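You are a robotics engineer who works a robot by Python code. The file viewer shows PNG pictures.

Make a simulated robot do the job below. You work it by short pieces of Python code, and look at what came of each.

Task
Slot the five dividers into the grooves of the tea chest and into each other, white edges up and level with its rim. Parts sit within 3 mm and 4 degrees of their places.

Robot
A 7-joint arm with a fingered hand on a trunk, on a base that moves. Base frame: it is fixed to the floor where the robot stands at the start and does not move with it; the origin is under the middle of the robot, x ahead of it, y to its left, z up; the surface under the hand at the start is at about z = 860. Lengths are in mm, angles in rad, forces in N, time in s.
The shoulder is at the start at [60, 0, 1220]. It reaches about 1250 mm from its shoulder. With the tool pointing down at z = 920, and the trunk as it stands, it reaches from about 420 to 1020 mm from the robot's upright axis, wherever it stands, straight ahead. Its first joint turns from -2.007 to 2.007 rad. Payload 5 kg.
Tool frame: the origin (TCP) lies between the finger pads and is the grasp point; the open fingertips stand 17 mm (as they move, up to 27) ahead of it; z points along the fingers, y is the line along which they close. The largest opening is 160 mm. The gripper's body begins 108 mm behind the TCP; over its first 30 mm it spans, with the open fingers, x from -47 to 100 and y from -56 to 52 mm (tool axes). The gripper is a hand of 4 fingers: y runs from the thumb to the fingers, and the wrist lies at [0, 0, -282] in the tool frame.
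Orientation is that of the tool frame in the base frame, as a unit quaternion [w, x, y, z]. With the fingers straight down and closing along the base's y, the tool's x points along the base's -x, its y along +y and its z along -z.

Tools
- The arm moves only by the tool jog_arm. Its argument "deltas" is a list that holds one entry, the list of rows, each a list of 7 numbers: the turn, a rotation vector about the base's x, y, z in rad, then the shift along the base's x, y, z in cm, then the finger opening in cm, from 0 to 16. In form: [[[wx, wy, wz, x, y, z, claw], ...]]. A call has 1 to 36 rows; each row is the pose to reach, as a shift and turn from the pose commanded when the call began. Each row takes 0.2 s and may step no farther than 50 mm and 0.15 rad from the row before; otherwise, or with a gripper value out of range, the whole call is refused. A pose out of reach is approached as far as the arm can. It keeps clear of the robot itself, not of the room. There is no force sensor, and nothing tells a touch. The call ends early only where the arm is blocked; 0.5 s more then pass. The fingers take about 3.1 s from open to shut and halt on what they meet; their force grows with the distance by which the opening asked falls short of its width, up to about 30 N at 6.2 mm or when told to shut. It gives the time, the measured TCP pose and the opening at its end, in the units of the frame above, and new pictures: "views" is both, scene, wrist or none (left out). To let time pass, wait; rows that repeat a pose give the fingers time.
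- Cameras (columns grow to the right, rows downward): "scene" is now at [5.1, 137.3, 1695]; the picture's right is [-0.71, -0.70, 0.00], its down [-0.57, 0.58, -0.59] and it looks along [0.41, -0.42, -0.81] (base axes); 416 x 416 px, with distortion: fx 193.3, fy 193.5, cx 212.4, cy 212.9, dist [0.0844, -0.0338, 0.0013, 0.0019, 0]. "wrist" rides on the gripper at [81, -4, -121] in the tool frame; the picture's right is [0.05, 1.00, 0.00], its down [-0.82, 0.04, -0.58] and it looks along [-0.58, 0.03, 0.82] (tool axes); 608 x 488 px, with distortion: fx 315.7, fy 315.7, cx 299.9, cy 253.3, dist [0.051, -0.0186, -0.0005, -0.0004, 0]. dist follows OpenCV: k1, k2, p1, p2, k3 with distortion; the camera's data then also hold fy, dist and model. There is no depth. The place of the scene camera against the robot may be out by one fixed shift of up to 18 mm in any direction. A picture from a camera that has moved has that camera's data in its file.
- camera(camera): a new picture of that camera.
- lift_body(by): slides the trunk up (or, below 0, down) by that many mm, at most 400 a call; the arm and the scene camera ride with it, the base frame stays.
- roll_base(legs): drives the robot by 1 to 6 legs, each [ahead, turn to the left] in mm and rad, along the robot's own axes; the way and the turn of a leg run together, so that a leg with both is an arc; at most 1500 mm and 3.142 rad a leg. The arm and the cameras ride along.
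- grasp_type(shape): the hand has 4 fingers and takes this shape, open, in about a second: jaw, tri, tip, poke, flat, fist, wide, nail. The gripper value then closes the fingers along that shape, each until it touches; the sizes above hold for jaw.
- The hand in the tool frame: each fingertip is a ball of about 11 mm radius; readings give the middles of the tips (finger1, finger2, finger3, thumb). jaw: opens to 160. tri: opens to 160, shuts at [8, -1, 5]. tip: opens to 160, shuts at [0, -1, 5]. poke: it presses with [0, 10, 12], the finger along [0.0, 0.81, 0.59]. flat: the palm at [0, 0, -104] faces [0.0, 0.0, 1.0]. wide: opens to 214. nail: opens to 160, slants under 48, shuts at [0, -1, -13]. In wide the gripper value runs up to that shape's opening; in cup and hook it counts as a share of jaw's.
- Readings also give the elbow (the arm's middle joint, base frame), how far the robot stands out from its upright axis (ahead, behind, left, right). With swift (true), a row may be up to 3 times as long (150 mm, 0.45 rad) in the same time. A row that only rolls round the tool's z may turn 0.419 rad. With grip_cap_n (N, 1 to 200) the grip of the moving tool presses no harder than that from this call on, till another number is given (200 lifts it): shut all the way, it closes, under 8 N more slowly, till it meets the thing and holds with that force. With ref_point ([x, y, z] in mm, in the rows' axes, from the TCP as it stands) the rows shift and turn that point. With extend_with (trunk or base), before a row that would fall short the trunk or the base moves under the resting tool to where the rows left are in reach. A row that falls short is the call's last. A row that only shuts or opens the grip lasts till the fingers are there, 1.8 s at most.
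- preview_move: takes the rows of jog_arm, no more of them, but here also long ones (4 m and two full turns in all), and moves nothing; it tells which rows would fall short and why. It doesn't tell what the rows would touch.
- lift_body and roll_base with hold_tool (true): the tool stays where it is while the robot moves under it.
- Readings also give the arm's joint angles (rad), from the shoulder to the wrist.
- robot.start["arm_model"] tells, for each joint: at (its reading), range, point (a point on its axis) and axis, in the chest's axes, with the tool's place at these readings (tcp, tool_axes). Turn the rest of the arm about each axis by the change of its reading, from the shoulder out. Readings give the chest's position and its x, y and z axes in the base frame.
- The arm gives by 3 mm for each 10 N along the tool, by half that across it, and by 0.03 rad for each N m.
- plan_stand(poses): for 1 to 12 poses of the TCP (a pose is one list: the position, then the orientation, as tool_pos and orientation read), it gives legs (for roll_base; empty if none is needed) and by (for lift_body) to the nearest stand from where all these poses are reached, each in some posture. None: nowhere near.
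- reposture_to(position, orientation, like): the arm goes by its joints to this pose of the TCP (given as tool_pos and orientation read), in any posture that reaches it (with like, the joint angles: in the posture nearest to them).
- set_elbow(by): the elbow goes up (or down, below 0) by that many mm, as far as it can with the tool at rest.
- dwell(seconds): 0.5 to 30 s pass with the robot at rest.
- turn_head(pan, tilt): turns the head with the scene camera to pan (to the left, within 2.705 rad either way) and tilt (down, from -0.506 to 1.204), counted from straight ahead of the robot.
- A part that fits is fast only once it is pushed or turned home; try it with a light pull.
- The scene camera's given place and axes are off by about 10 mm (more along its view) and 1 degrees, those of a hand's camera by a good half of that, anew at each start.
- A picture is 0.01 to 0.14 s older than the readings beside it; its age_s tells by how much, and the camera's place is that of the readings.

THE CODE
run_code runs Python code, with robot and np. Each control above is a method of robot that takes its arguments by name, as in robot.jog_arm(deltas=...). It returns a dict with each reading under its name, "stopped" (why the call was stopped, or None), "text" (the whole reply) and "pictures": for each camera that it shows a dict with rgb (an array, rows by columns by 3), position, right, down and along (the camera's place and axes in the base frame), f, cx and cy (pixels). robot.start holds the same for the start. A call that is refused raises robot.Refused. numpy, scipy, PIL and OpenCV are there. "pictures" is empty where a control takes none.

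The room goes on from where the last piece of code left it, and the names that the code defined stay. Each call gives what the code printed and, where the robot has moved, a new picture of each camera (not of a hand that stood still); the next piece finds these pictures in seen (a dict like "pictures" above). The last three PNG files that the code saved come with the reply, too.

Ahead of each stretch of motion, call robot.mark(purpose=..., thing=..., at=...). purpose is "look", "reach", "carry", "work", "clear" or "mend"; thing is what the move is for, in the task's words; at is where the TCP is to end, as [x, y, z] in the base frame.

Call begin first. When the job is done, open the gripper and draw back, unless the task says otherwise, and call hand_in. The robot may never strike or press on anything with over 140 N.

Request:
begin()

```text
The code runs in /workdir/runs/start0.
clock: 0.0
tool_pos: [628.3, -114.4, 1185.4]
orientation: [0.0, 0.0, 1.0, 0.0]
finger_gap: 159.7
shape: jaw
fingertips: [[30.2, 89.6, 7.0], [0.1, 89.6, 7.1], [-29.7, 89.9, 7.8], [0.1, -92.0, 4.1]]
joint angles: [0.511, 0.283, 0.372, 1.899, -0.122, 0.981, -1.656]
elbow: [221.6, -72.6, 1688.2]
trunk travel left (down, up): [-575.0, 415.0]
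robot x, y, heading: [0.3, 3.2, 0.001]
stands out: [683.0, 310.0, 350.0, 350.0]
chest position: [-1.0, -0.9, 1220.0]
chest axes: [[1.0, 0.0, -0.0001], [0.0, 1.0, 0.0], [0.0001, 0.0, 1.0]]
head pan, tilt: [-0.792, 0.942]
at 0 s; pictures: scene, wrist
```

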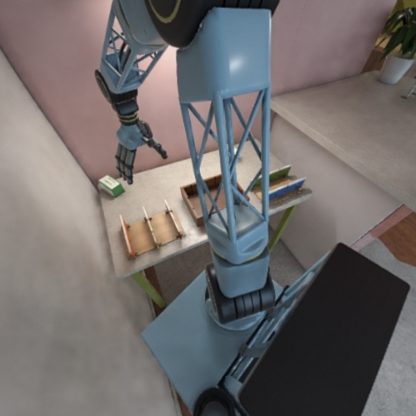

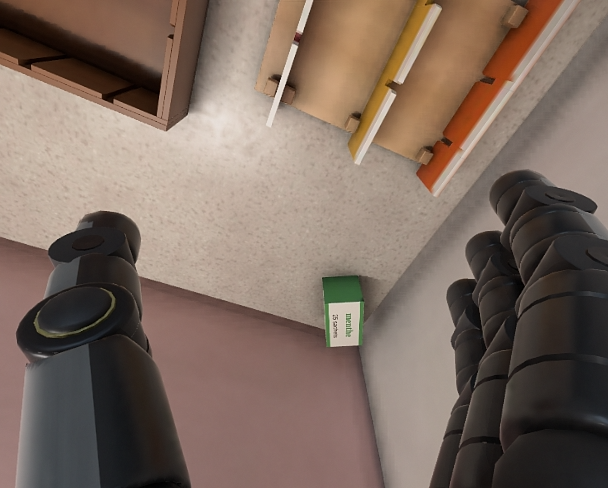

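```python
import numpy as np, cv2
from PIL import Image
s=robot.start
for k,v in s.items():
    if k!='pictures': print(k, v if k!='text' else '')
for n,p in s['pictures'].items():
    print(n,{k:(v if k!='rgb' else v.shape) for k,v in p.items()})
    Image.fromarray(p['rgb']).resize((p['rgb'].shape[1]*3,p['rgb'].shape[0]*3),Image.LANCZOS).save(n+'_0.png')
print([m for m in dir(robot) if not m.startswith('_')])
```

```text
stopped None
text 
clock 0.0
tool_pos [628.3, -114.4, 1185.4]
orientation [0.0, 0.0, 1.0, 0.0]
finger_gap 159.7
shape jaw
fingertips [[30.2, 89.6, 7.0], [0.1, 89.6, 7.1], [-29.7, 89.9, 7.8], [0.1, -92.0, 4.1]]
joint angles [0.511, 0.283, 0.372, 1.899, -0.122, 0.981, -1.656]
elbow [221.6, -72.6, 1688.2]
trunk travel left (down, up) [-575.0, 415.0]
robot x, y, heading [0.3, 3.2, 0.001]
stands out [683.0, 310.0, 350.0, 350.0]
chest position [-1.0, -0.9, 1220.0]
chest axes [[1.0, 0.0, -0.0001], [0.0, 1.0, 0.0], [0.0001, 0.0, 1.0]]
head pan, tilt [-0.792, 0.942]
arm_model {'at': [0.51173, 0.28344, 0.37158, 1.89839, -0.12165, 0.98175, -1.65684], 'range': [[-1.95477, 1.95477], [-0.31416, 2.70526], [-2.56563, 2.56563], [0.03491, 2.56563], [-2.86234, 2.86234], [-2.00713, 2.00713], [-3.00197, 3.00197]], 'point': [[59.9, 0.0, -99.9], [59.9, 0.0, 0.1], [96.4, -20.5, 143.9], [223.0, -73.6, 468.1], [368.4, -91.4, 421.8], [628.0, -113.6, 247.8], [628.0, -113.6, 177.8]], 'axis': [[0.0001, 0.0, -1.0], [0.4897, 0.8719, 0.0], [0.2438, -0.1369, 0.9601], [0.1523, 0.9831, 0.1016], [0.8284, -0.0709, -0.5556], [0.0858, 0.9963, 0.0007], [0.0001, 0.0006, -1.0]], 'slides': [False, False, False, False, False, False, False], 'tcp': [628.1, -113.4, -34.0], 'tool_axes': [[-1.0, -0.0001, -0.0001], [-0.0001, 1.0, 0.0006], [0.0001, 0.0006, -1.0]]}
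scene {'position': array([   5.1,  137.3, 1695. ]), 'right': array([-7.122e-01, -7.020e-01,  1.000e-04]), 'down': array([-0.568 ,  0.5762, -0.5876]), 'along': array([ 0.4125, -0.4185, -0.8091]), 'f': 193.3, 'cx': 212.4, 'cy': 212.9, 'fy': 193.5, 'dist': array([ 0.0844, -0.0338,  0.0013,  0.0019,  0.    ]), 'model': 'radial', 'age_s': 0.016, 'rgb': (416, 416, 3)}
wrist {'position': array([ 546.3, -116.6, 1307. ]), 'right': array([-0.0517,  0.9987,  0.0018]), 'down': array([0.8155, 0.0411, 0.5774]), 'along': array([ 0.5765,  0.0313, -0.8165]), 'f': 315.7, 'cx': 299.9, 'cy': 253.3, 'fy': 315.7, 'dist': array([ 0.051 , -0.0186, -0.0005, -0.0004,  0.    ]), 'model': 'radial', 'age_s': 0.049, 'rgb': (488, 608, 3)}
['Refused', 'start']
at 0 s; pictures: scene_0.png, wrist_0.png
```

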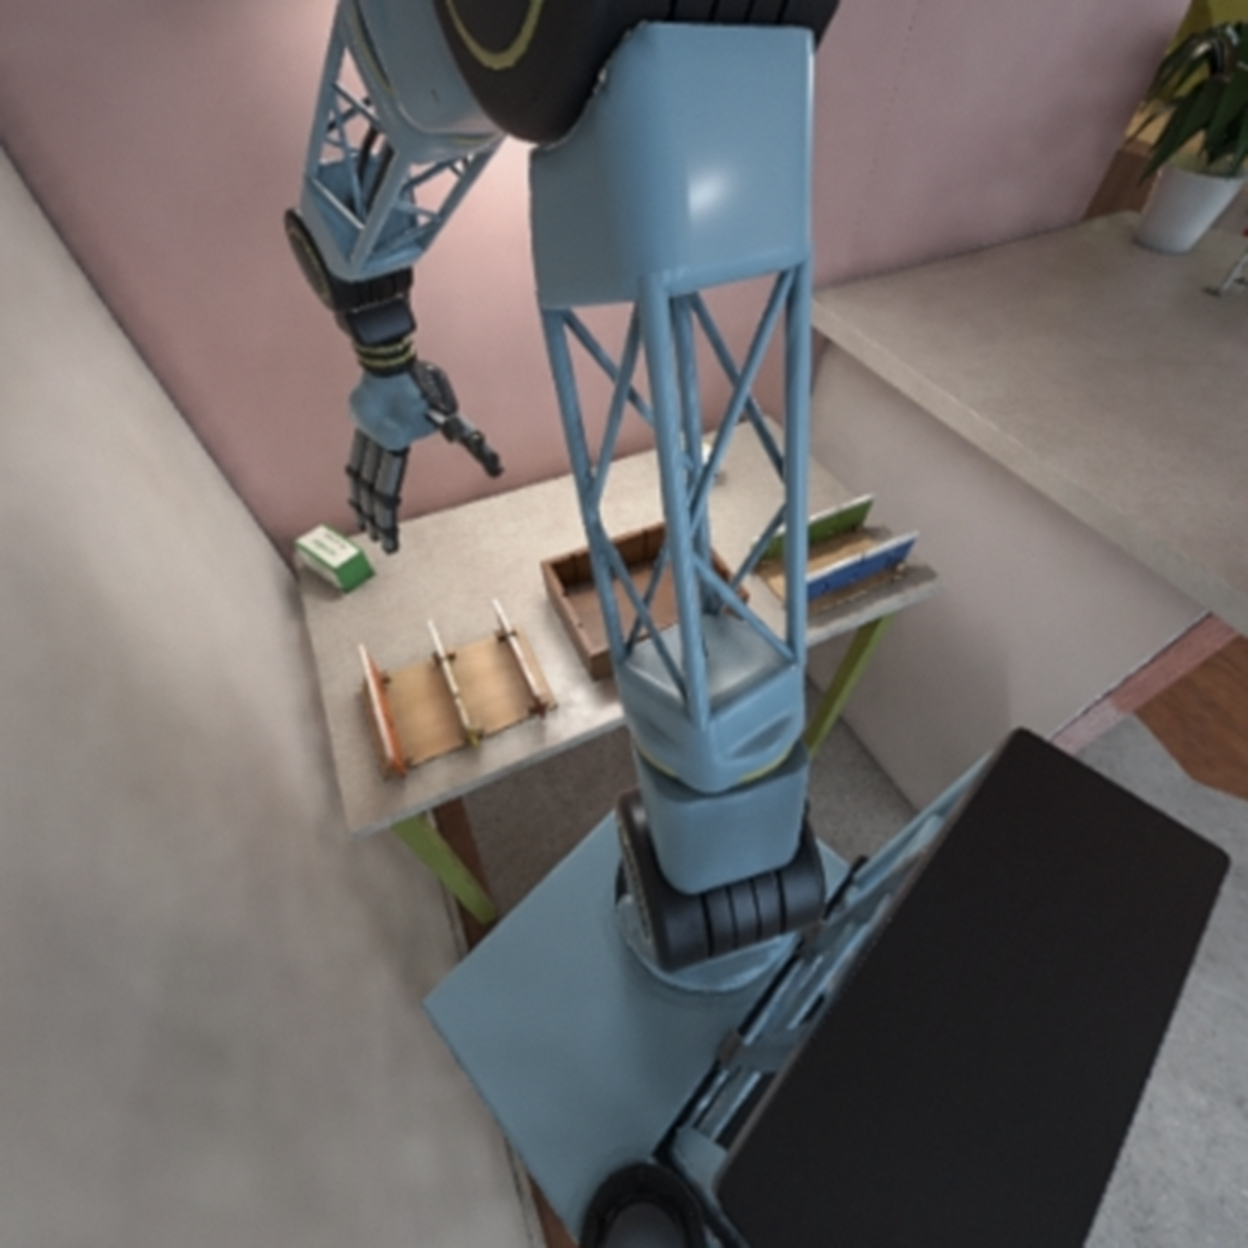

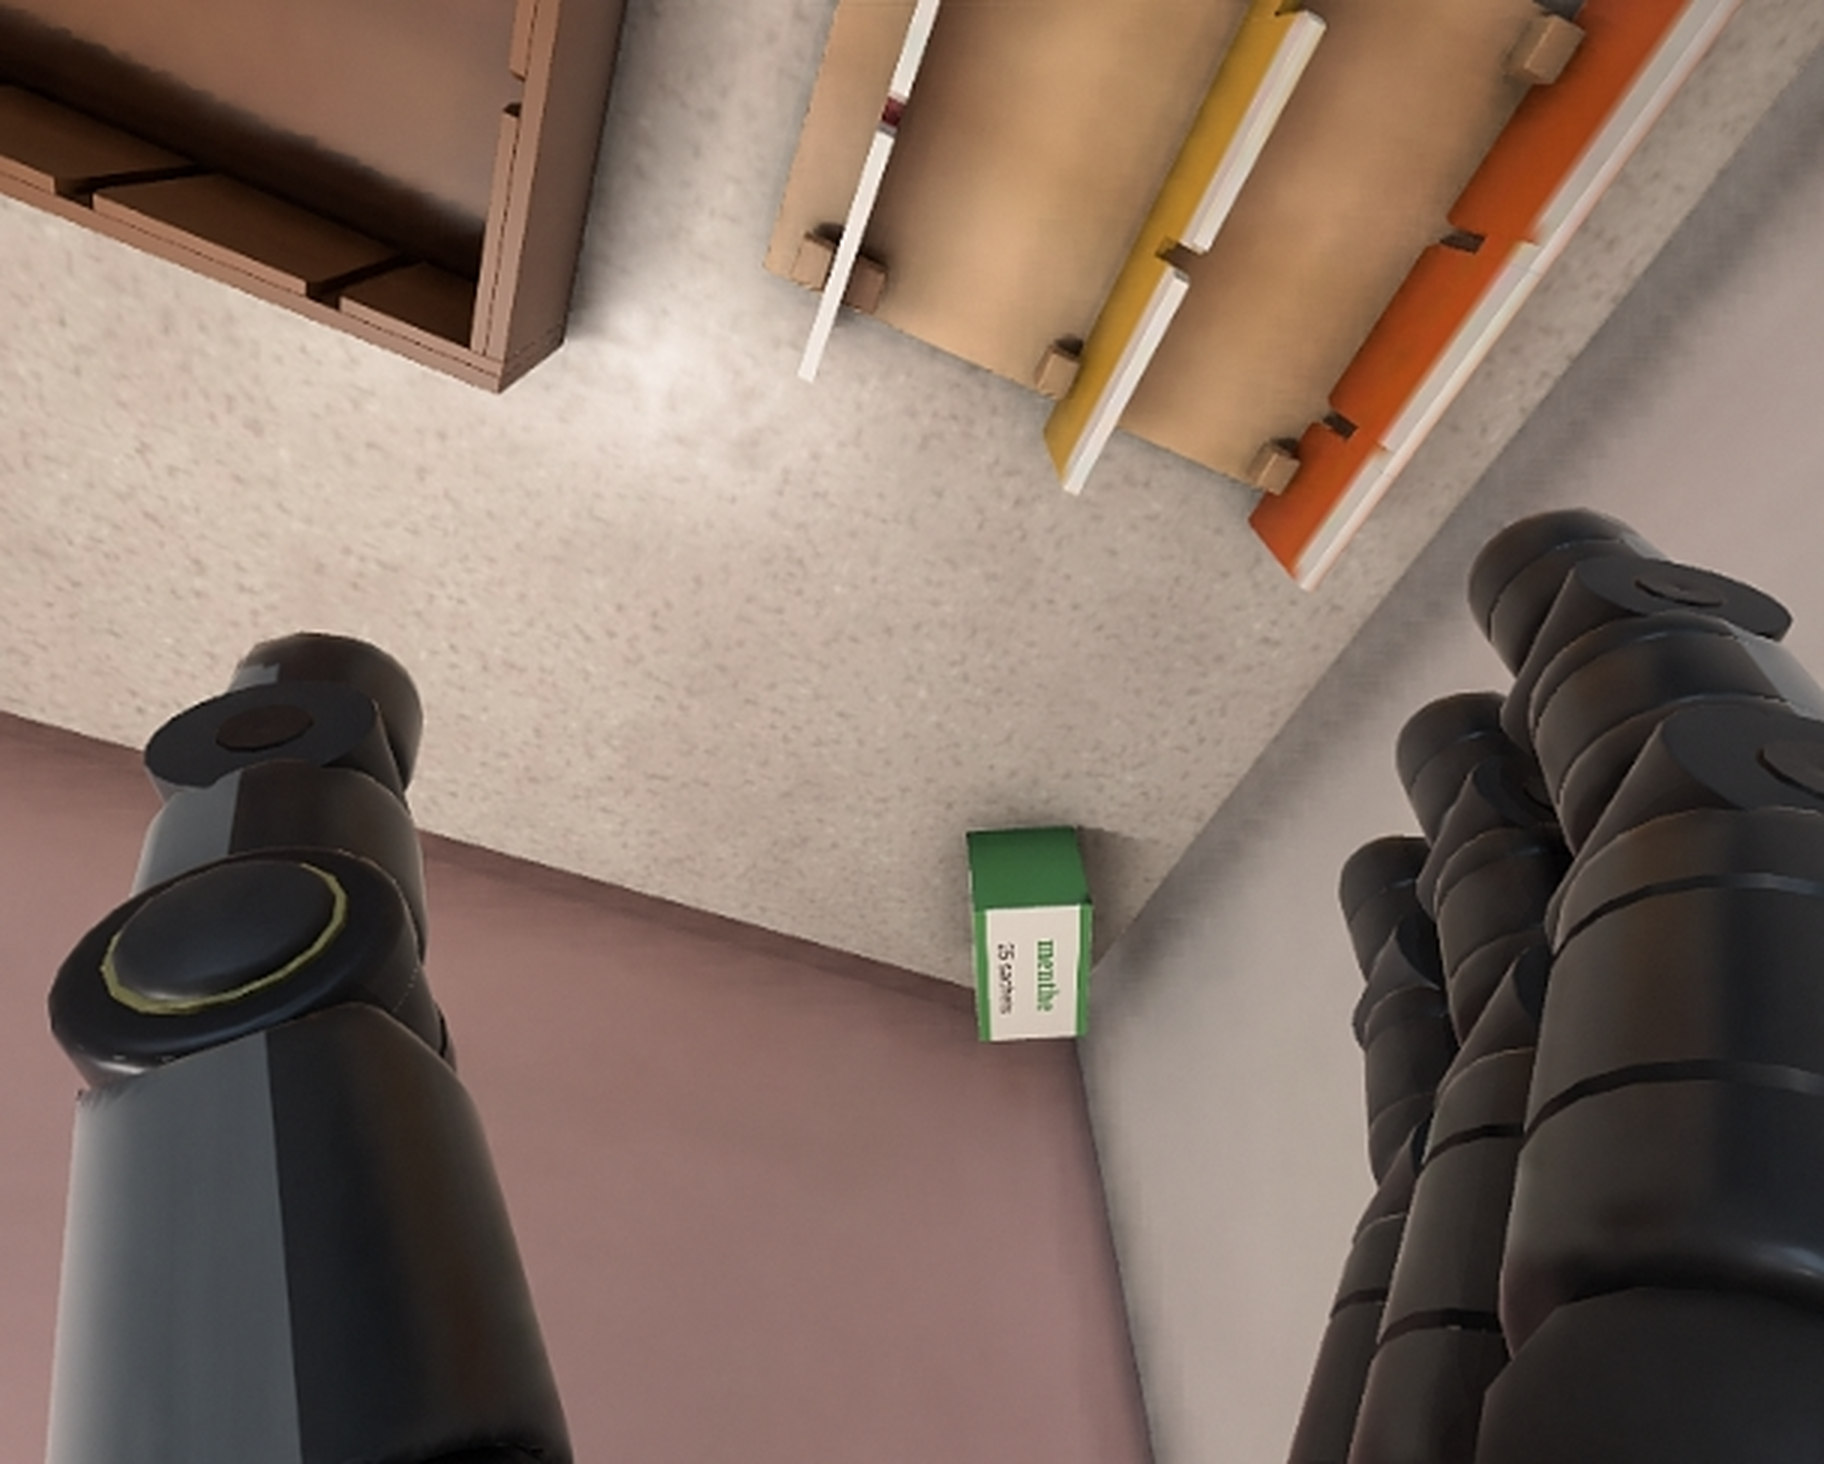

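```python
from scipy.spatial.transform import Rotation as Rot
def Kof(p): return np.array([[p['f'],0,p['cx']],[0,p.get('fy',p['f']),p['cy']],[0,0,1.]])
def Rof(p):
    M=np.stack([p['right'],p['down'],p['along']],1).astype(float)
    u,_,vt=np.linalg.svd(M); return u@vt
def ray(p,uv):
    uv=np.array(uv,float).reshape(-1,1,2)
    n=cv2.undistortPointsIter(uv,Kof(p),np.array(p['dist'],float),None,None,(cv2.TERM_CRITERIA_COUNT|cv2.TERM_CRITERIA_EPS,50,1e-9)).reshape(-1,2)
    d=np.c_[n,np.ones(len(n))]@Rof(p).T
    return d/np.linalg.norm(d,axis=1,keepdims=True)
def onz(p,uv,z):
    d=ray(p,uv); o=np.array(p['position'],float)
    return o+d*((z-o[2])/d[:,2])[:,None]
def proj(p,X):
    X=np.array(X,float).reshape(-1,3)
    c=(X-np.array(p['position']))@Rof(p)
    x=c[:,0]/c[:,2]; y=c[:,1]/c[:,2]
    k1,k2,p1,p2,k3=p['dist']
    r2=x*x+y*y; rad=1+k1*r2+k2*r2*r2+k3*r2**3
    xd=x*rad+2*p1*x*y+p2*(r2+2*x*x); yd=y*rad+p1*(r2+2*y*y)+2*p2*x*y
    uv=np.c_[p['f']*xd+p['cx'],p.get('fy',p['f'])*yd+p['cy']]
    uv[(c[:,2]<=0)|(r2>3.2)]=-1e4
    return uv
def ortho(p,z,xr,yr,res=1.0,grid=50):
    # picture up = +x, picture left=+y
    xs=np.arange(xr[1],xr[0],-res); ys=np.arange(yr[1],yr[0],-res)
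    Xg,Yg=np.meshgrid(xs,ys,indexing='ij')
    uv=proj(p,np.c_[Xg.ravel(),Yg.ravel(),np.full(Xg.size,z)])
    im=cv2.remap(p['rgb'],uv[:,0].reshape(Xg.shape).astype(np.float32),uv[:,1].reshape(Xg.shape).astype(np.float32),cv2.INTER_CUBIC)
    im=np.ascontiguousarray(im)
    if grid:
        ov=im.copy()
        for x in np.arange(np.ceil(xr[0]/grid)*grid,xr[1],grid):
            r=int(round((xr[1]-x)/res)); cv2.line(ov,(0,r),(im.shape[1],r),(0,255,255),1); cv2.putText(im,str(int(x)),(2,r-2),0,0.4,(255,0,0),1);cv2.putText(ov,str(int(x)),(2,r-2),0,0.4,(255,0,0),1)
        for y in np.arange(np.ceil(yr[0]/grid)*grid,yr[1],grid):
            c=int(round((yr[1]-y)/res)); cv2.line(ov,(c,0),(c,im.shape[0]),(0,255,255),1); cv2.putText(im,str(int(y)),(c+2,12),0,0.4,(255,0,0),1);cv2.putText(ov,str(int(y)),(c+2,12),0,0.4,(255,0,0),1)
        im=cv2.addWeighted(im,0.7,ov,0.3,0)
    return im
def save(im,n): Image.fromarray(im).save(n)
def crop(p,box,sc,n=None,ticks=10):
    x0,y0,x1,y1=box
    im=cv2.resize(p['rgb'][y0:y1,x0:x1],None,fx=sc,fy=sc,interpolation=cv2.INTER_CUBIC)
    im=np.ascontiguousarray(im)
    if ticks:
        for x in range(int(np.ceil(x0/ticks)*ticks),x1,ticks):
            c=int((x-x0+0.5)*sc); cv2.line(im,(c,0),(c,8),(0,255,0),1); cv2.putText(im,str(x),(c-12,20),0,0.38,(0,255,0),1)
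        for y in range(int(np.ceil(y0/ticks)*ticks),y1,ticks):
            r=int((y-y0+0.5)*sc); cv2.line(im,(0,r),(8,r),(0,255,0),1); cv2.putText(im,str(y),(10,r+4),0,0.38,(0,255,0),1)
    if n: save(im,n)
    return im
P={}
P['s0']=s['pictures']['scene']; P['w0']=s['pictures']['wrist']
save(ortho(P['s0'],860,(-200,1000),(-1100,300),1.0,100),'o_s0.png')
save(ortho(P['w0'],860,(300,1000),(-500,300),0.7,50),'o_w0.png')
crop(P['s0'],(90,130,330,290),6,'c_s0.png')
```

```text
at 0 s; pictures: o_s0.png, o_w0.png, c_s0.png
```

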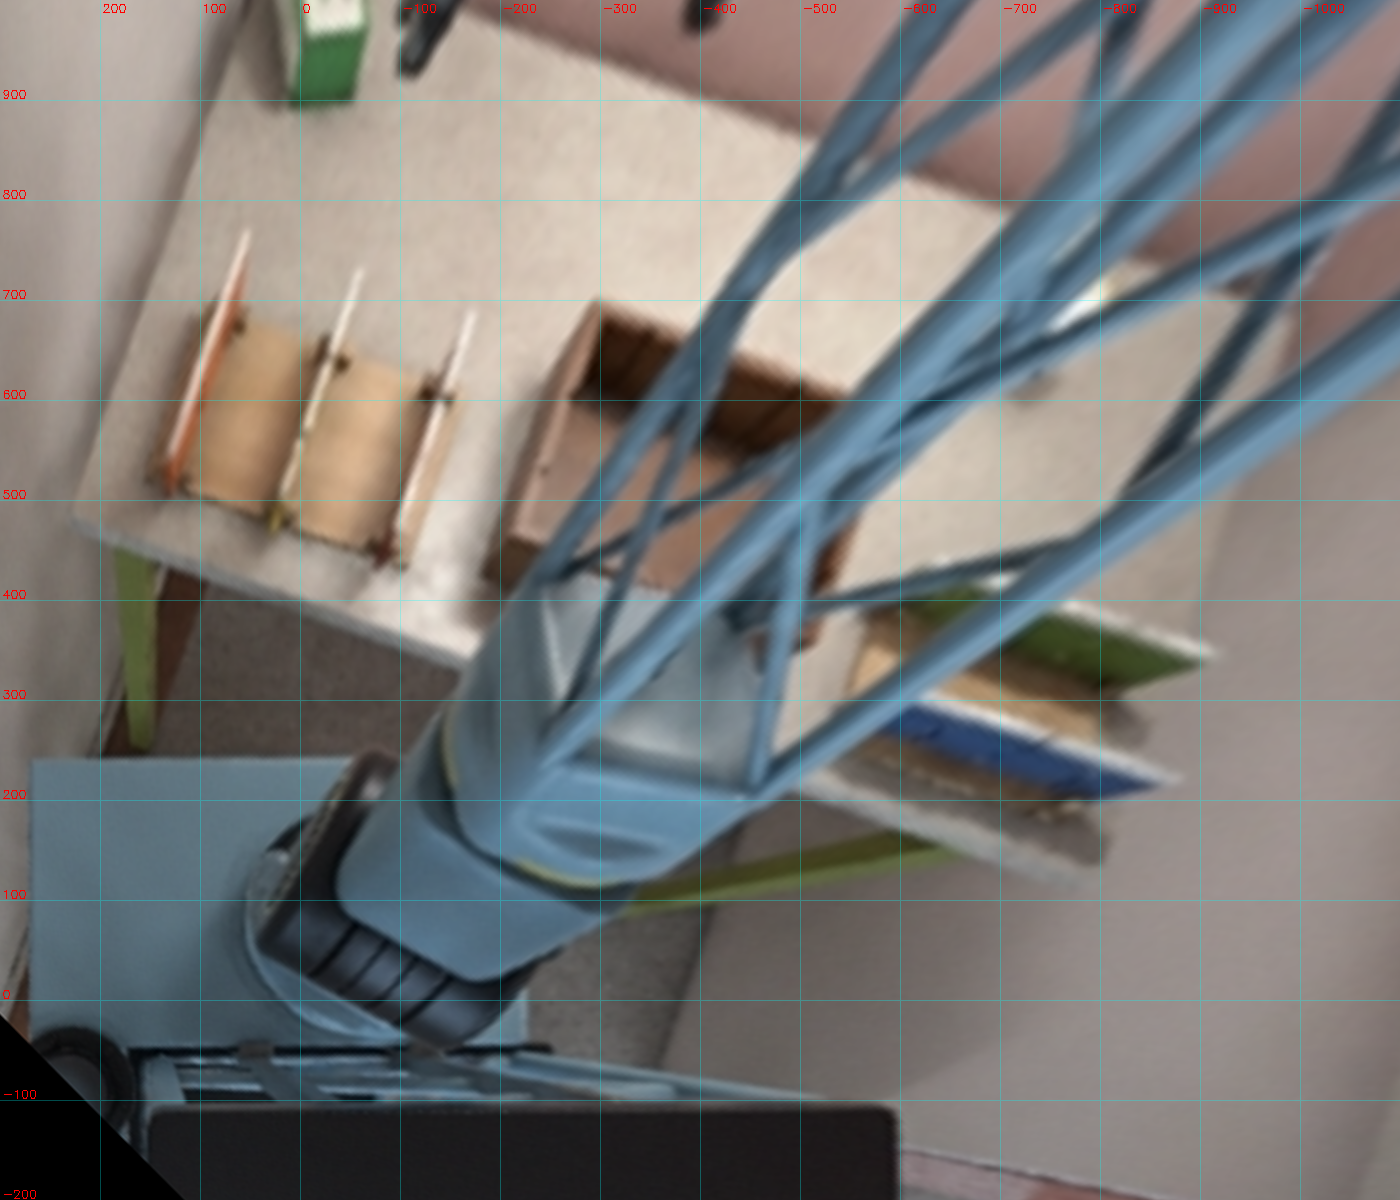

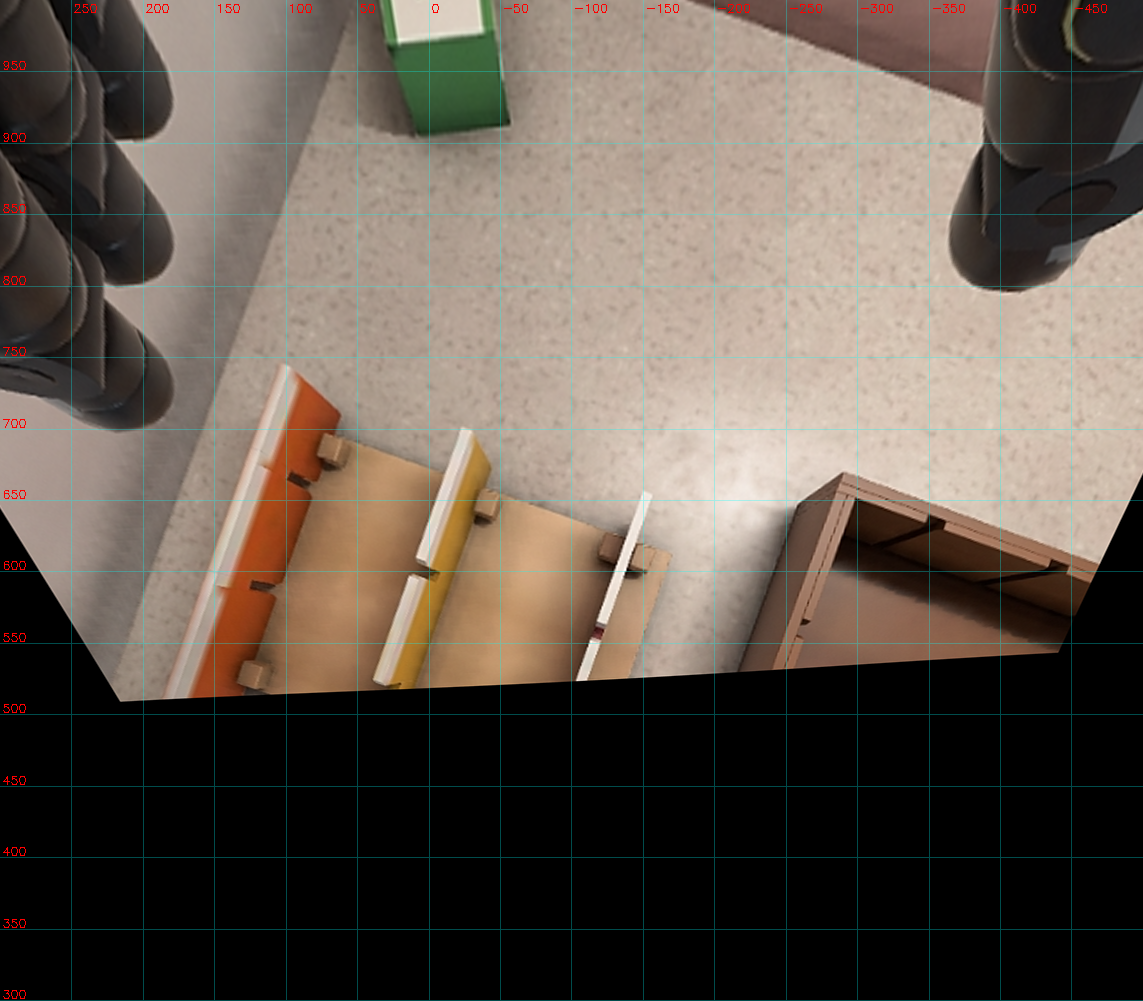

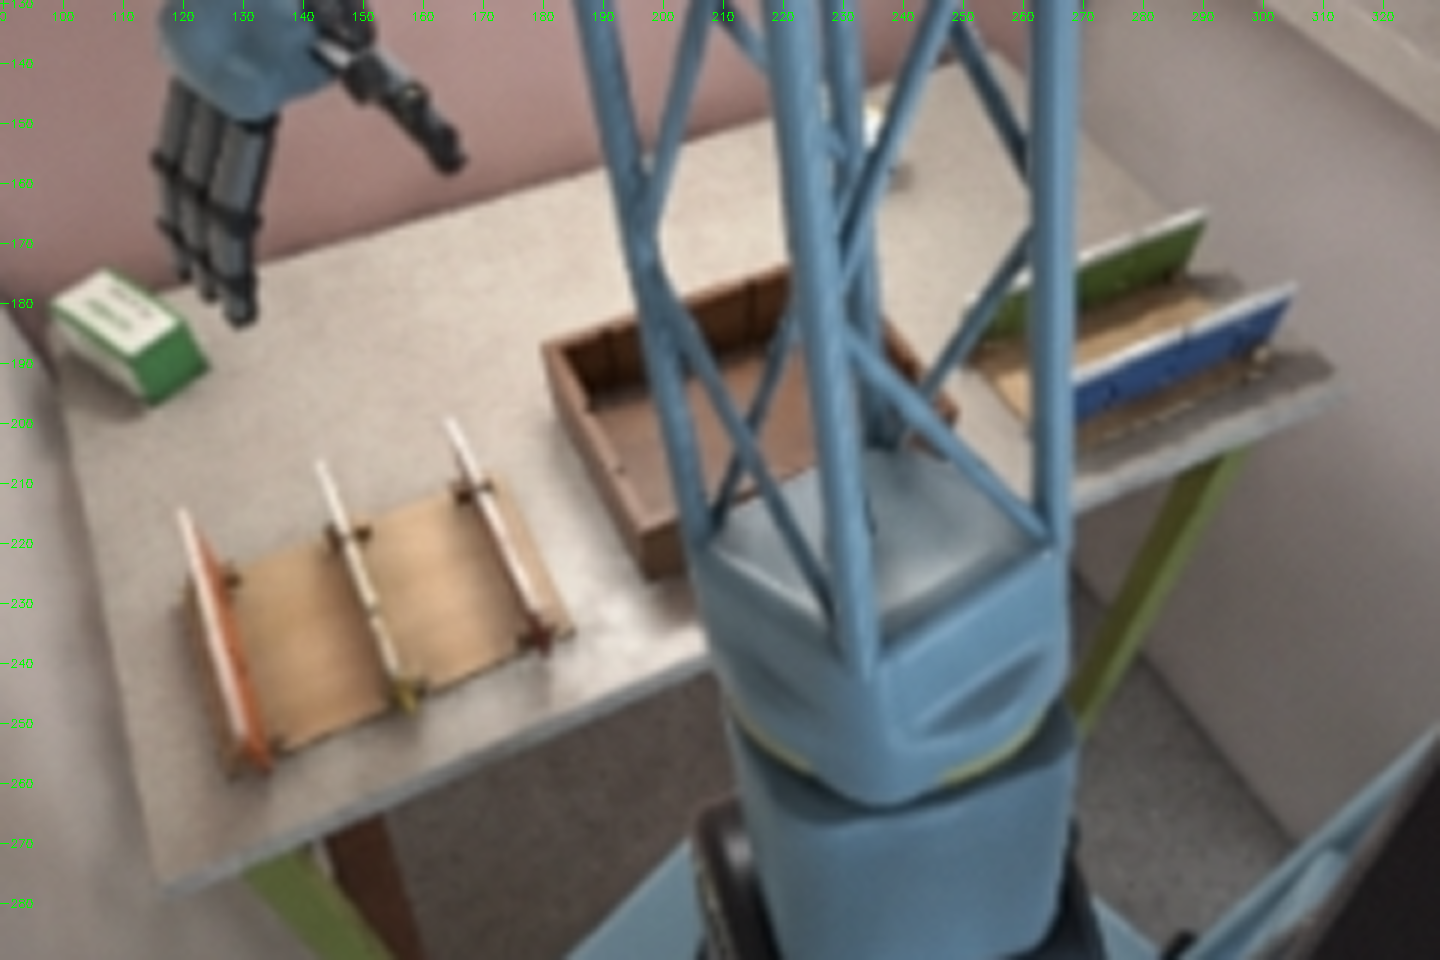

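```python
def tri(obs):
    A=np.zeros((3,3)); b=np.zeros(3)
    for p,uv in obs:
        d=ray(p,uv)[0]; M=np.eye(3)-np.outer(d,d); A+=M; b+=M@np.array(p['position'])
    X=np.linalg.solve(A,b)
    return X.round(1),[ (proj(p,X)[0]-uv).round(1) for p,uv in obs]
print('red',tri([(P['w0'],(268.7,126)),(P['s0'],(164,199))]))
print('yel',tri([(P['w0'],(357.5,164)),(P['s0'],(143,206))]))
print('ora',tri([(P['w0'],(435.5,196)),(P['s0'],(120,214.5))]))
print('chest',tri([(P['w0'],(166,130.3)),(P['s0'],(180,187))]))
print('chest bottom',onz(P['w0'],[(188,114)],860))
TH=np.radians(-19.4)
U=np.array([np.cos(TH),np.sin(TH),0]); V=np.array([-np.sin(TH),np.cos(TH),0]); Z=np.array([0,0,1.])
def B(u,v,z): return u*U+v*V+z*Z
def T(X): X=np.array(X,float); return np.stack([X@U,X@V,X[...,2]],-1)
for nm,uv,z in [('green R',(290.5,164.5),930),('blue R',(305.5,177.5),930),('blue notch',(287,184),930),('green L',(250,180),930),('chest NL',(196,218.5),925),('chest NR',(249,198),925),('tableNR',(313,193),860),('tableNL',(116,278),860),('tableFR',(255,138),860)]:
    X=onz(P['s0'],[uv],z)[0]; print(nm,X.round(),T(X).round())
R0=Rot.from_quat([0,1,0,0])
def Rtool(yaw,pitch=0,roll=0): # yaw about z; pitch>0 leans fingers toward camera's looking direction
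    return Rot.from_euler('z',yaw)*Rot.from_euler('y',-pitch)*Rot.from_euler('x',roll)*R0
w=P['w0']; tp=np.array(s['tool_pos'])
CAM_t=R0.inv().apply(w['position']-tp); CAM_R=R0.inv().as_matrix()@Rof(w)
print(CAM_t,CAM_R)
def fakecam(pos,R):
    M=R.as_matrix()@CAM_R
    q=dict(w); q.update(position=np.array(pos)+R.apply(CAM_t),right=M[:,0],down=M[:,1],along=M[:,2]); return q
crop(P['w0'],(0,0,200,140),8,'a.png'); crop(P['w0'],(240,0,590,210),5,'b.png'); crop(P['s0'],(240,150,320,210),16,'c.png')
```

```text
red (array([ 639.2, -147.8,  924.5]), [array([-0.8, -0.5]), array([-0.2,  0. ])])
yel (array([672.6, -42.9, 932.6]), [array([-2.3, -2.6]), array([-0.9, -0.1])])
ora (array([707.6,  61.8, 932.9]), [array([-2.1, -3.6]), array([-1.2, -0.4])])
chest (array([ 654.3, -267.6,  914.1]), [array([0.8, 0.1]), array([ 0.1, -0.1])])
chest bottom [[ 646.78208382 -256.91462641  860.        ]]
green R [ 316. -828.  930.] [ 573. -676.  930.]
blue R [ 199. -790.  930.] [ 451. -679.  930.]
blue notch [ 244. -679.  930.] [ 455. -559.  930.]
green L [ 405. -565.  930.] [ 570. -399.  930.]
chest NL [ 431. -182.  925.] [466. -28. 925.]
chest NR [ 329. -462.  925.] [ 464. -327.  925.]
tableNR [ 125. -791.  860.] [ 381. -705.  860.]
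tableNL [483. 231. 860.] [379. 379. 860.]
tableFR [ 683. -992.  860.] [ 974. -708.  860.]
[  82.    -2.2 -121.6] [[ 0.05166277 -0.81545622 -0.57650855]
 [ 0.99866294  0.0411356   0.03130816]
 [-0.00181541 -0.57735519  0.81649108]]
at 0 s; pictures: a.png, b.png, c.png
```

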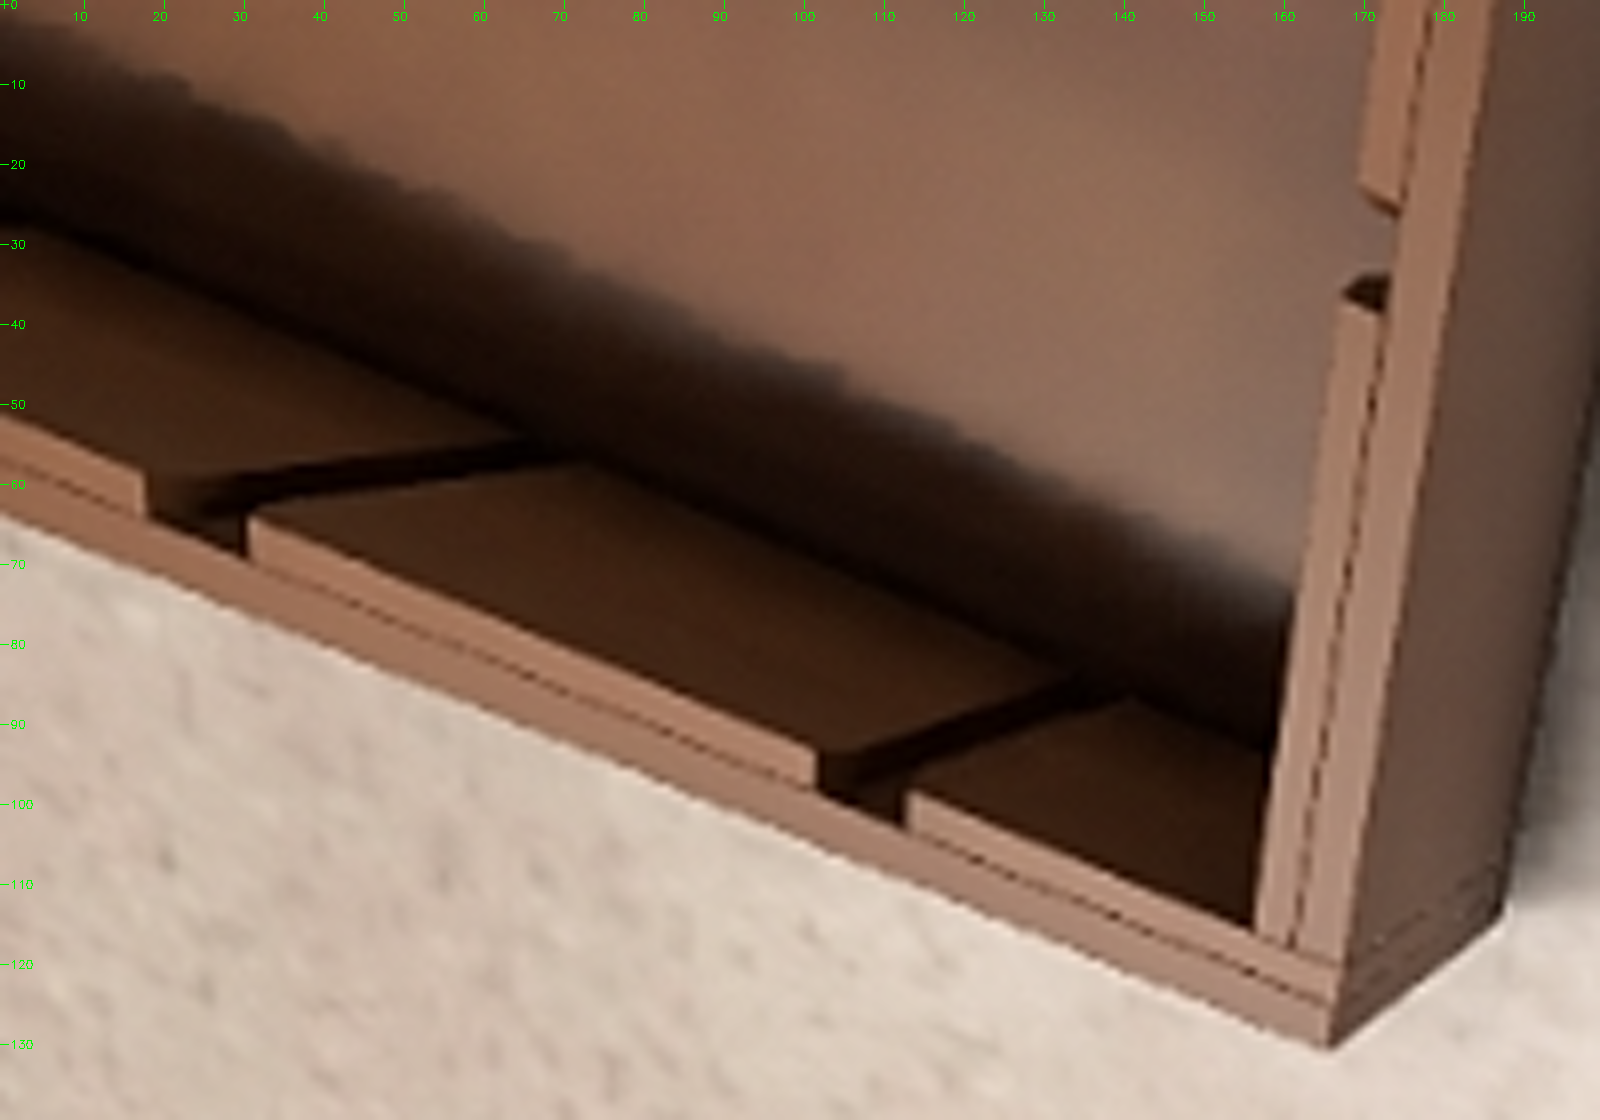

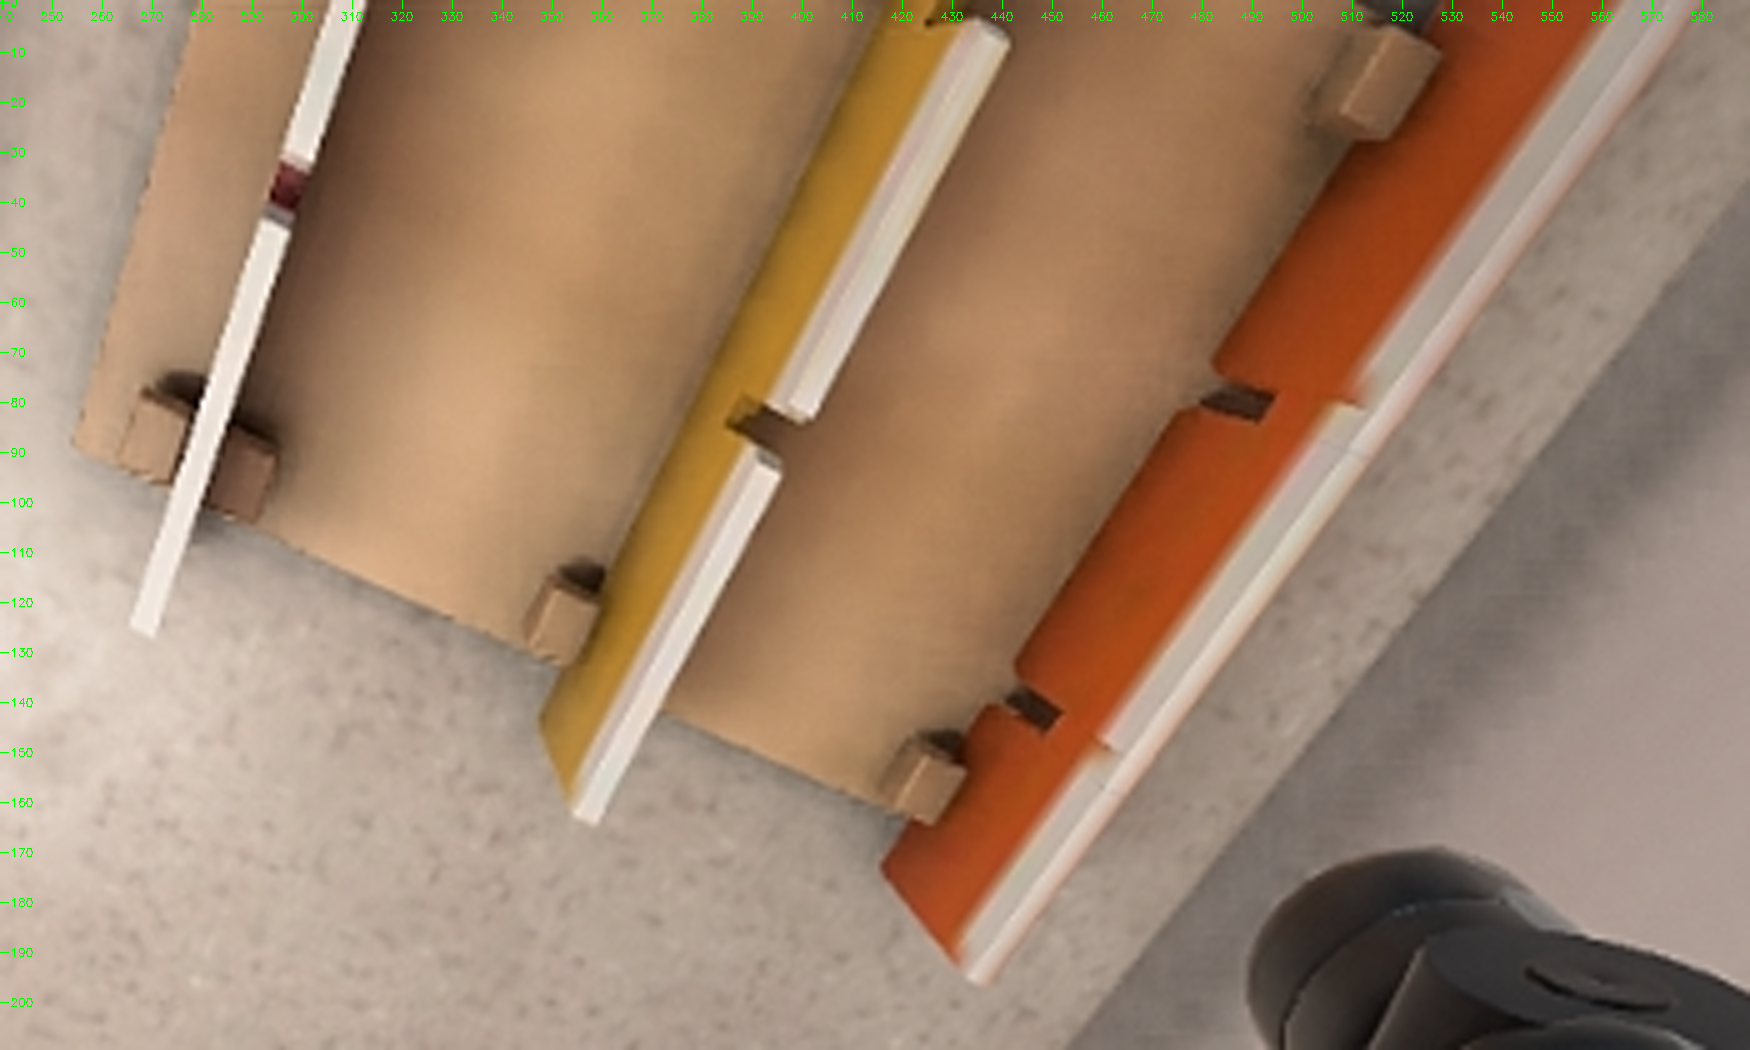

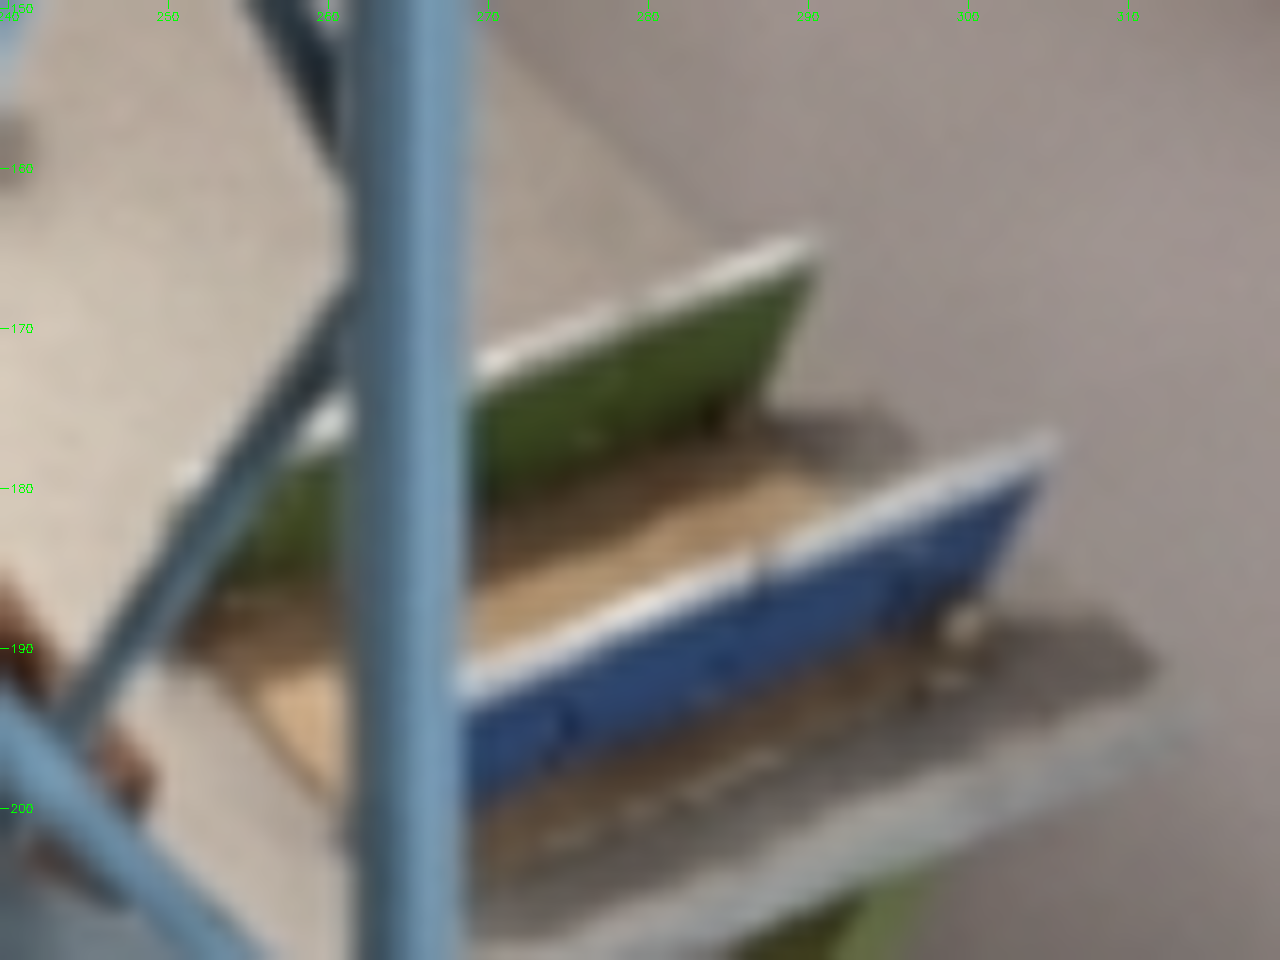

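```python
from scipy.spatial.transform import Slerp
CMD=dict(p=np.array(s['tool_pos'],float),R=R0,g=160.)
def q2R(q): return Rot.from_quat([q[1],q[2],q[3],q[0]])
def R2q(R): q=R.as_quat(); return [float(q[3]),float(q[0]),float(q[1]),float(q[2])]
def mkrows(poses):
    rows=[]
    for p,R,g in poses:
        rows.append([float(x) for x in np.r_[(R*CMD['R'].inv()).as_rotvec(),(np.array(p)-CMD['p'])/10,g/10]])
    return rows
def path(wps,step=40,astep=0.12,blend=0,ease=True,n=None):
    """wps: list of (p,R,g); smooth rows from the commanded pose on"""
    pts=[(CMD['p'],CMD['R'],CMD['g'])]+[(np.array(p,float),R,g) for p,R,g in wps]
    D=[]
    for (p0,Ra,g0),(p1,Rb,g1) in zip(pts[:-1],pts[1:]):
        rv=(Rb*Ra.inv()).as_rotvec()
        c=max(np.linalg.norm(p1-p0)/step,np.linalg.norm(rv)/astep,1e-3)
        m=max(int(c*40),2)
        for t in np.arange(1,m+1)/m: D.append((p0+(p1-p0)*t,Rot.from_rotvec(rv*t)*Ra,g0+(g1-g0)*t,c/m))
    D=[(pts[0][0],pts[0][1],pts[0][2],0)]+D
    Pp=np.array([d[0] for d in D]); S=np.cumsum([d[3] for d in D])
    if blend:
        k=int(blend*40); Q=Pp.copy(); N=len(Pp)
        for i in range(N):
            h=min(k,i,N-1-i); Q[i]=Pp[i-h:i+h+1].mean(0)
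        Pp=Q
    tot=S[-1]
    if n is None: n=max(int(np.ceil(tot+(1.2 if ease else 0))),1)
    if ease and n>=4:
        wgt=np.ones(n); wgt[0]=0.45; wgt[-1]=0.35
    else: wgt=np.ones(n)
    ss=np.cumsum(wgt)/wgt.sum()*tot
    out=[]
    for x in ss:
        i=min(np.searchsorted(S,x-1e-9),len(S)-1); out.append((Pp[i],D[i][1],D[i][2]))
    out[-1]=pts[-1]
    return out
LOG=[]; RD={}
def run(poses,views='both',name=None,**kw):
    r=robot.jog_arm(deltas=[mkrows(poses)],views=views,**kw)
    if r['stopped'] is None:
        CMD.update(p=np.array(poses[-1][0],float),R=poses[-1][1],g=poses[-1][2])
    else: print('STOPPED',r['stopped'],r['text'])
    e=(q2R(r['orientation'])*poses[-1][1].inv()).as_rotvec()
    print('t',r['clock'],'tcp T',T(r['tool_pos']).round(1),'err',(np.array(r['tool_pos'])-poses[-1][0]).round(1),'rot err',e.round(4),'gap',r['finger_gap'],'q',r['joint angles'])
    LOG.append((name,poses[-1],r))
    if name:
        RD[name]=r
        for k,p in r['pictures'].items(): P[k[0]+name]=p
    return r
def prev(poses):
    r=robot.preview_move(deltas=[mkrows(poses)]); print(len(poses),r['text'])
pa=B(440,-375,1075); Ra=Rtool(TH,np.radians(-8))
fc=fakecam(pa,Ra); print(T(fc['position']))
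for nm,X in dict(cNL=B(466,-28,922),cNR=B(464,-327,922),cFL=B(700,-35,922),cFR=B(700,-330,922),gL=B(570,-400,925),gR=B(573,-680,925),bL=B(451,-400,925),bR=B(451,-680,925),bRb=B(451,-680,865),tipF=pa+Ra.apply([30,36,6]),tipT=pa+Ra.apply([0,-38,4])).items(): print(nm,proj(fc,X).round())
ps=path([(pa,Ra,50)]); prev(ps)
```

```text
[ 375.72146744 -377.2        1206.82879144]
cNL [[665. 215.]]
cNR [[346. 200.]]
cFL [[554. 388.]]
cFR [[322. 379.]]
gL [[267. 293.]]
gR [[-10. 286.]]
bL [[267. 183.]]
bR [[-67. 164.]]
bRb [[ -7. 152.]]
tipF [[383. 184.]]
tipT [[214. 238.]]
15 every row is in reach
fingertips at the last pose, as now bent (base frame): [[291.0, -404.0, 1073.0], [319.0, -414.0, 1069.0], [347.0, -424.0, 1064.0], [259.0, -586.0, 1072.0]]
at 0 s; pictures: scene, wrist
```

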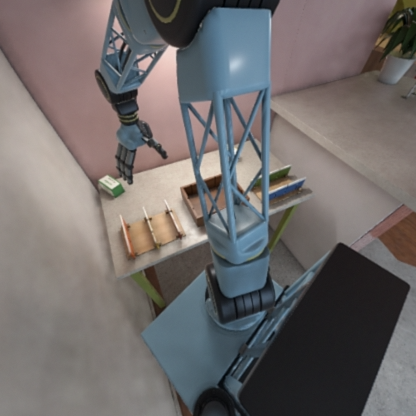

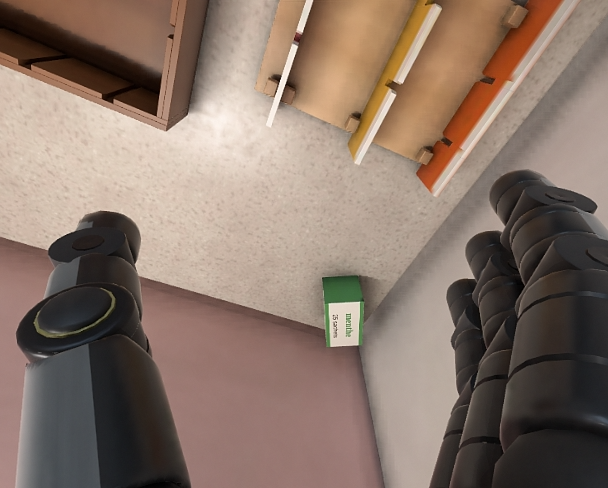

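```python
for pa,Ra in [(B(440,-470,1080),Rtool(TH-np.radians(18),np.radians(5))),(B(440,-440,1090),Rtool(TH-np.radians(25),np.radians(8)))]:
    fc=fakecam(pa,Ra); print(T(fc['position']),pa)
    print({nm:proj(fc,X).round()[0].tolist() for nm,X in dict(cNL=B(466,-28,922),cNR=B(464,-327,922),cFL=B(700,-35,922),cFR=B(700,-330,922),gL=B(570,-400,925),gR=B(573,-680,925),bL=B(451,-400,925),bR=B(451,-680,925),bRb=B(451,-680,865),tipF=pa+Ra.apply([30,91,6]),tipT=pa+Ra.apply([0,-93,4])).items()})
    print(robot.preview_move(deltas=[mkrows(path([(pa,Ra,160)]))])['text'])
```

```text
[ 351.55086246 -443.57434999 1193.99050438] [ 258.90223751 -589.46554726 1080.        ]
{'cNL': [-10000.0, -10000.0], 'cNR': [478.0, 109.0], 'cFL': [744.0, 254.0], 'cFR': [458.0, 300.0], 'gL': [394.0, 233.0], 'gR': [158.0, 283.0], 'bL': [384.0, 119.0], 'bR': [88.0, 197.0], 'bRb': [116.0, 169.0], 'tipF': [512.0, 189.0], 'tipT': [92.0, 233.0]}
every row is in reach
fingertips at the last pose, as now bent (base frame): [[290.0, -499.0, 1071.0], [314.0, -517.0, 1074.0], [338.0, -536.0, 1076.0], [203.0, -662.0, 1076.0]]
[ 350.13839786 -400.52427817 1199.00440288] [ 268.86707147 -561.16886753 1090.        ]
{'cNL': [-10000.0, -10000.0], 'cNR': [442.0, 86.0], 'cFL': [765.0, 202.0], 'cFR': [456.0, 275.0], 'gL': [379.0, 217.0], 'gR': [166.0, 283.0], 'bL': [348.0, 108.0], 'bR': [90.0, 211.0], 'bRb': [114.0, 181.0], 'tipF': [512.0, 189.0], 'tipT': [92.0, 233.0]}
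every row is in reach
fingertips at the last pose, as now bent (base frame): [[311.0, -476.0, 1079.0], [332.0, -497.0, 1084.0], [354.0, -517.0, 1088.0], [205.0, -626.0, 1087.0]]
at 0 s; pictures: scene, wrist
```

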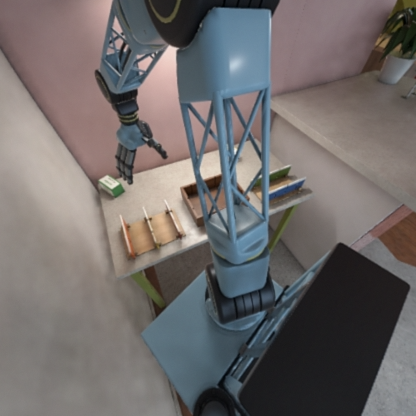

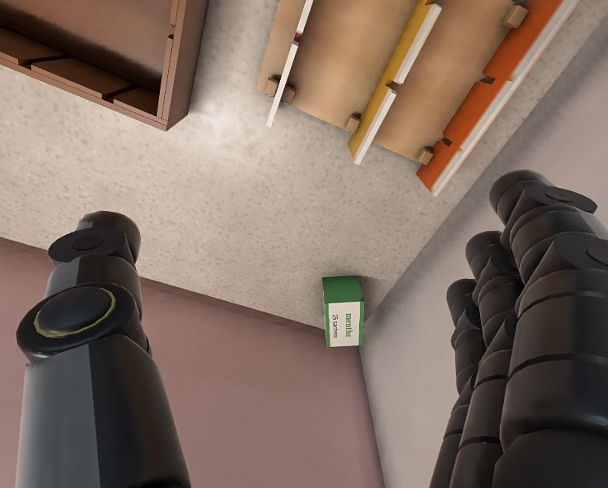

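```python
pa,Ra=B(445,-450,1085),Rtool(TH-np.radians(27),np.radians(10))
robot.mark(purpose='look',thing='the slots of the long dividers',at=pa.round().tolist())
r=run(path([(pa,Ra,160)],step=46),name='A')
print(r['text'])
crop(P['wA'],(60,40,480,320),4,'a.png',20)
save(ortho(P['sA'],860,(0,1000),(-1100,300),1.0,100),'b.png')
```

```text
t 3.6 tcp T [ 445.7 -448.6 1083.8] err [ 1.1  1.1 -1.2] rot err [0.0059 0.0021 0.0013] gap 159.7 q [1.227, 0.368, -0.03, 2.026, 0.148, 0.6, -2.131]
clock: 3.6
tool_pos: [271.4, -571.2, 1083.8]
orientation: [0.078, 0.392, 0.916, -0.032]
finger_gap: 159.7
shape: jaw
fingertips: [[30.5, 90.6, 5.5], [0.2, 90.1, 6.3], [-29.5, 89.8, 7.0], [0.1, -92.0, 4.1]]
joint angles: [1.227, 0.368, -0.03, 2.026, 0.148, 0.6, -2.131]
elbow: [130.7, -207.7, 1668.0]
joints allow a turn about the tool's z of: [5.934, -1.396]
trunk travel left (down, up): [-575.0, 415.0]
robot x, y, heading: [0.3, 3.2, 0.001]
stands out: [374.0, 310.0, 350.0, 656.0]
chest position: [-1.0, -1.1, 1220.0]
chest axes: [[1.0, 0.0, -0.0001], [0.0, 1.0, 0.0001], [0.0001, -0.0001, 1.0]]
head pan, tilt: [-0.792, 0.942]
at 4 s; pictures: scene, wrist, a.png, b.png
```

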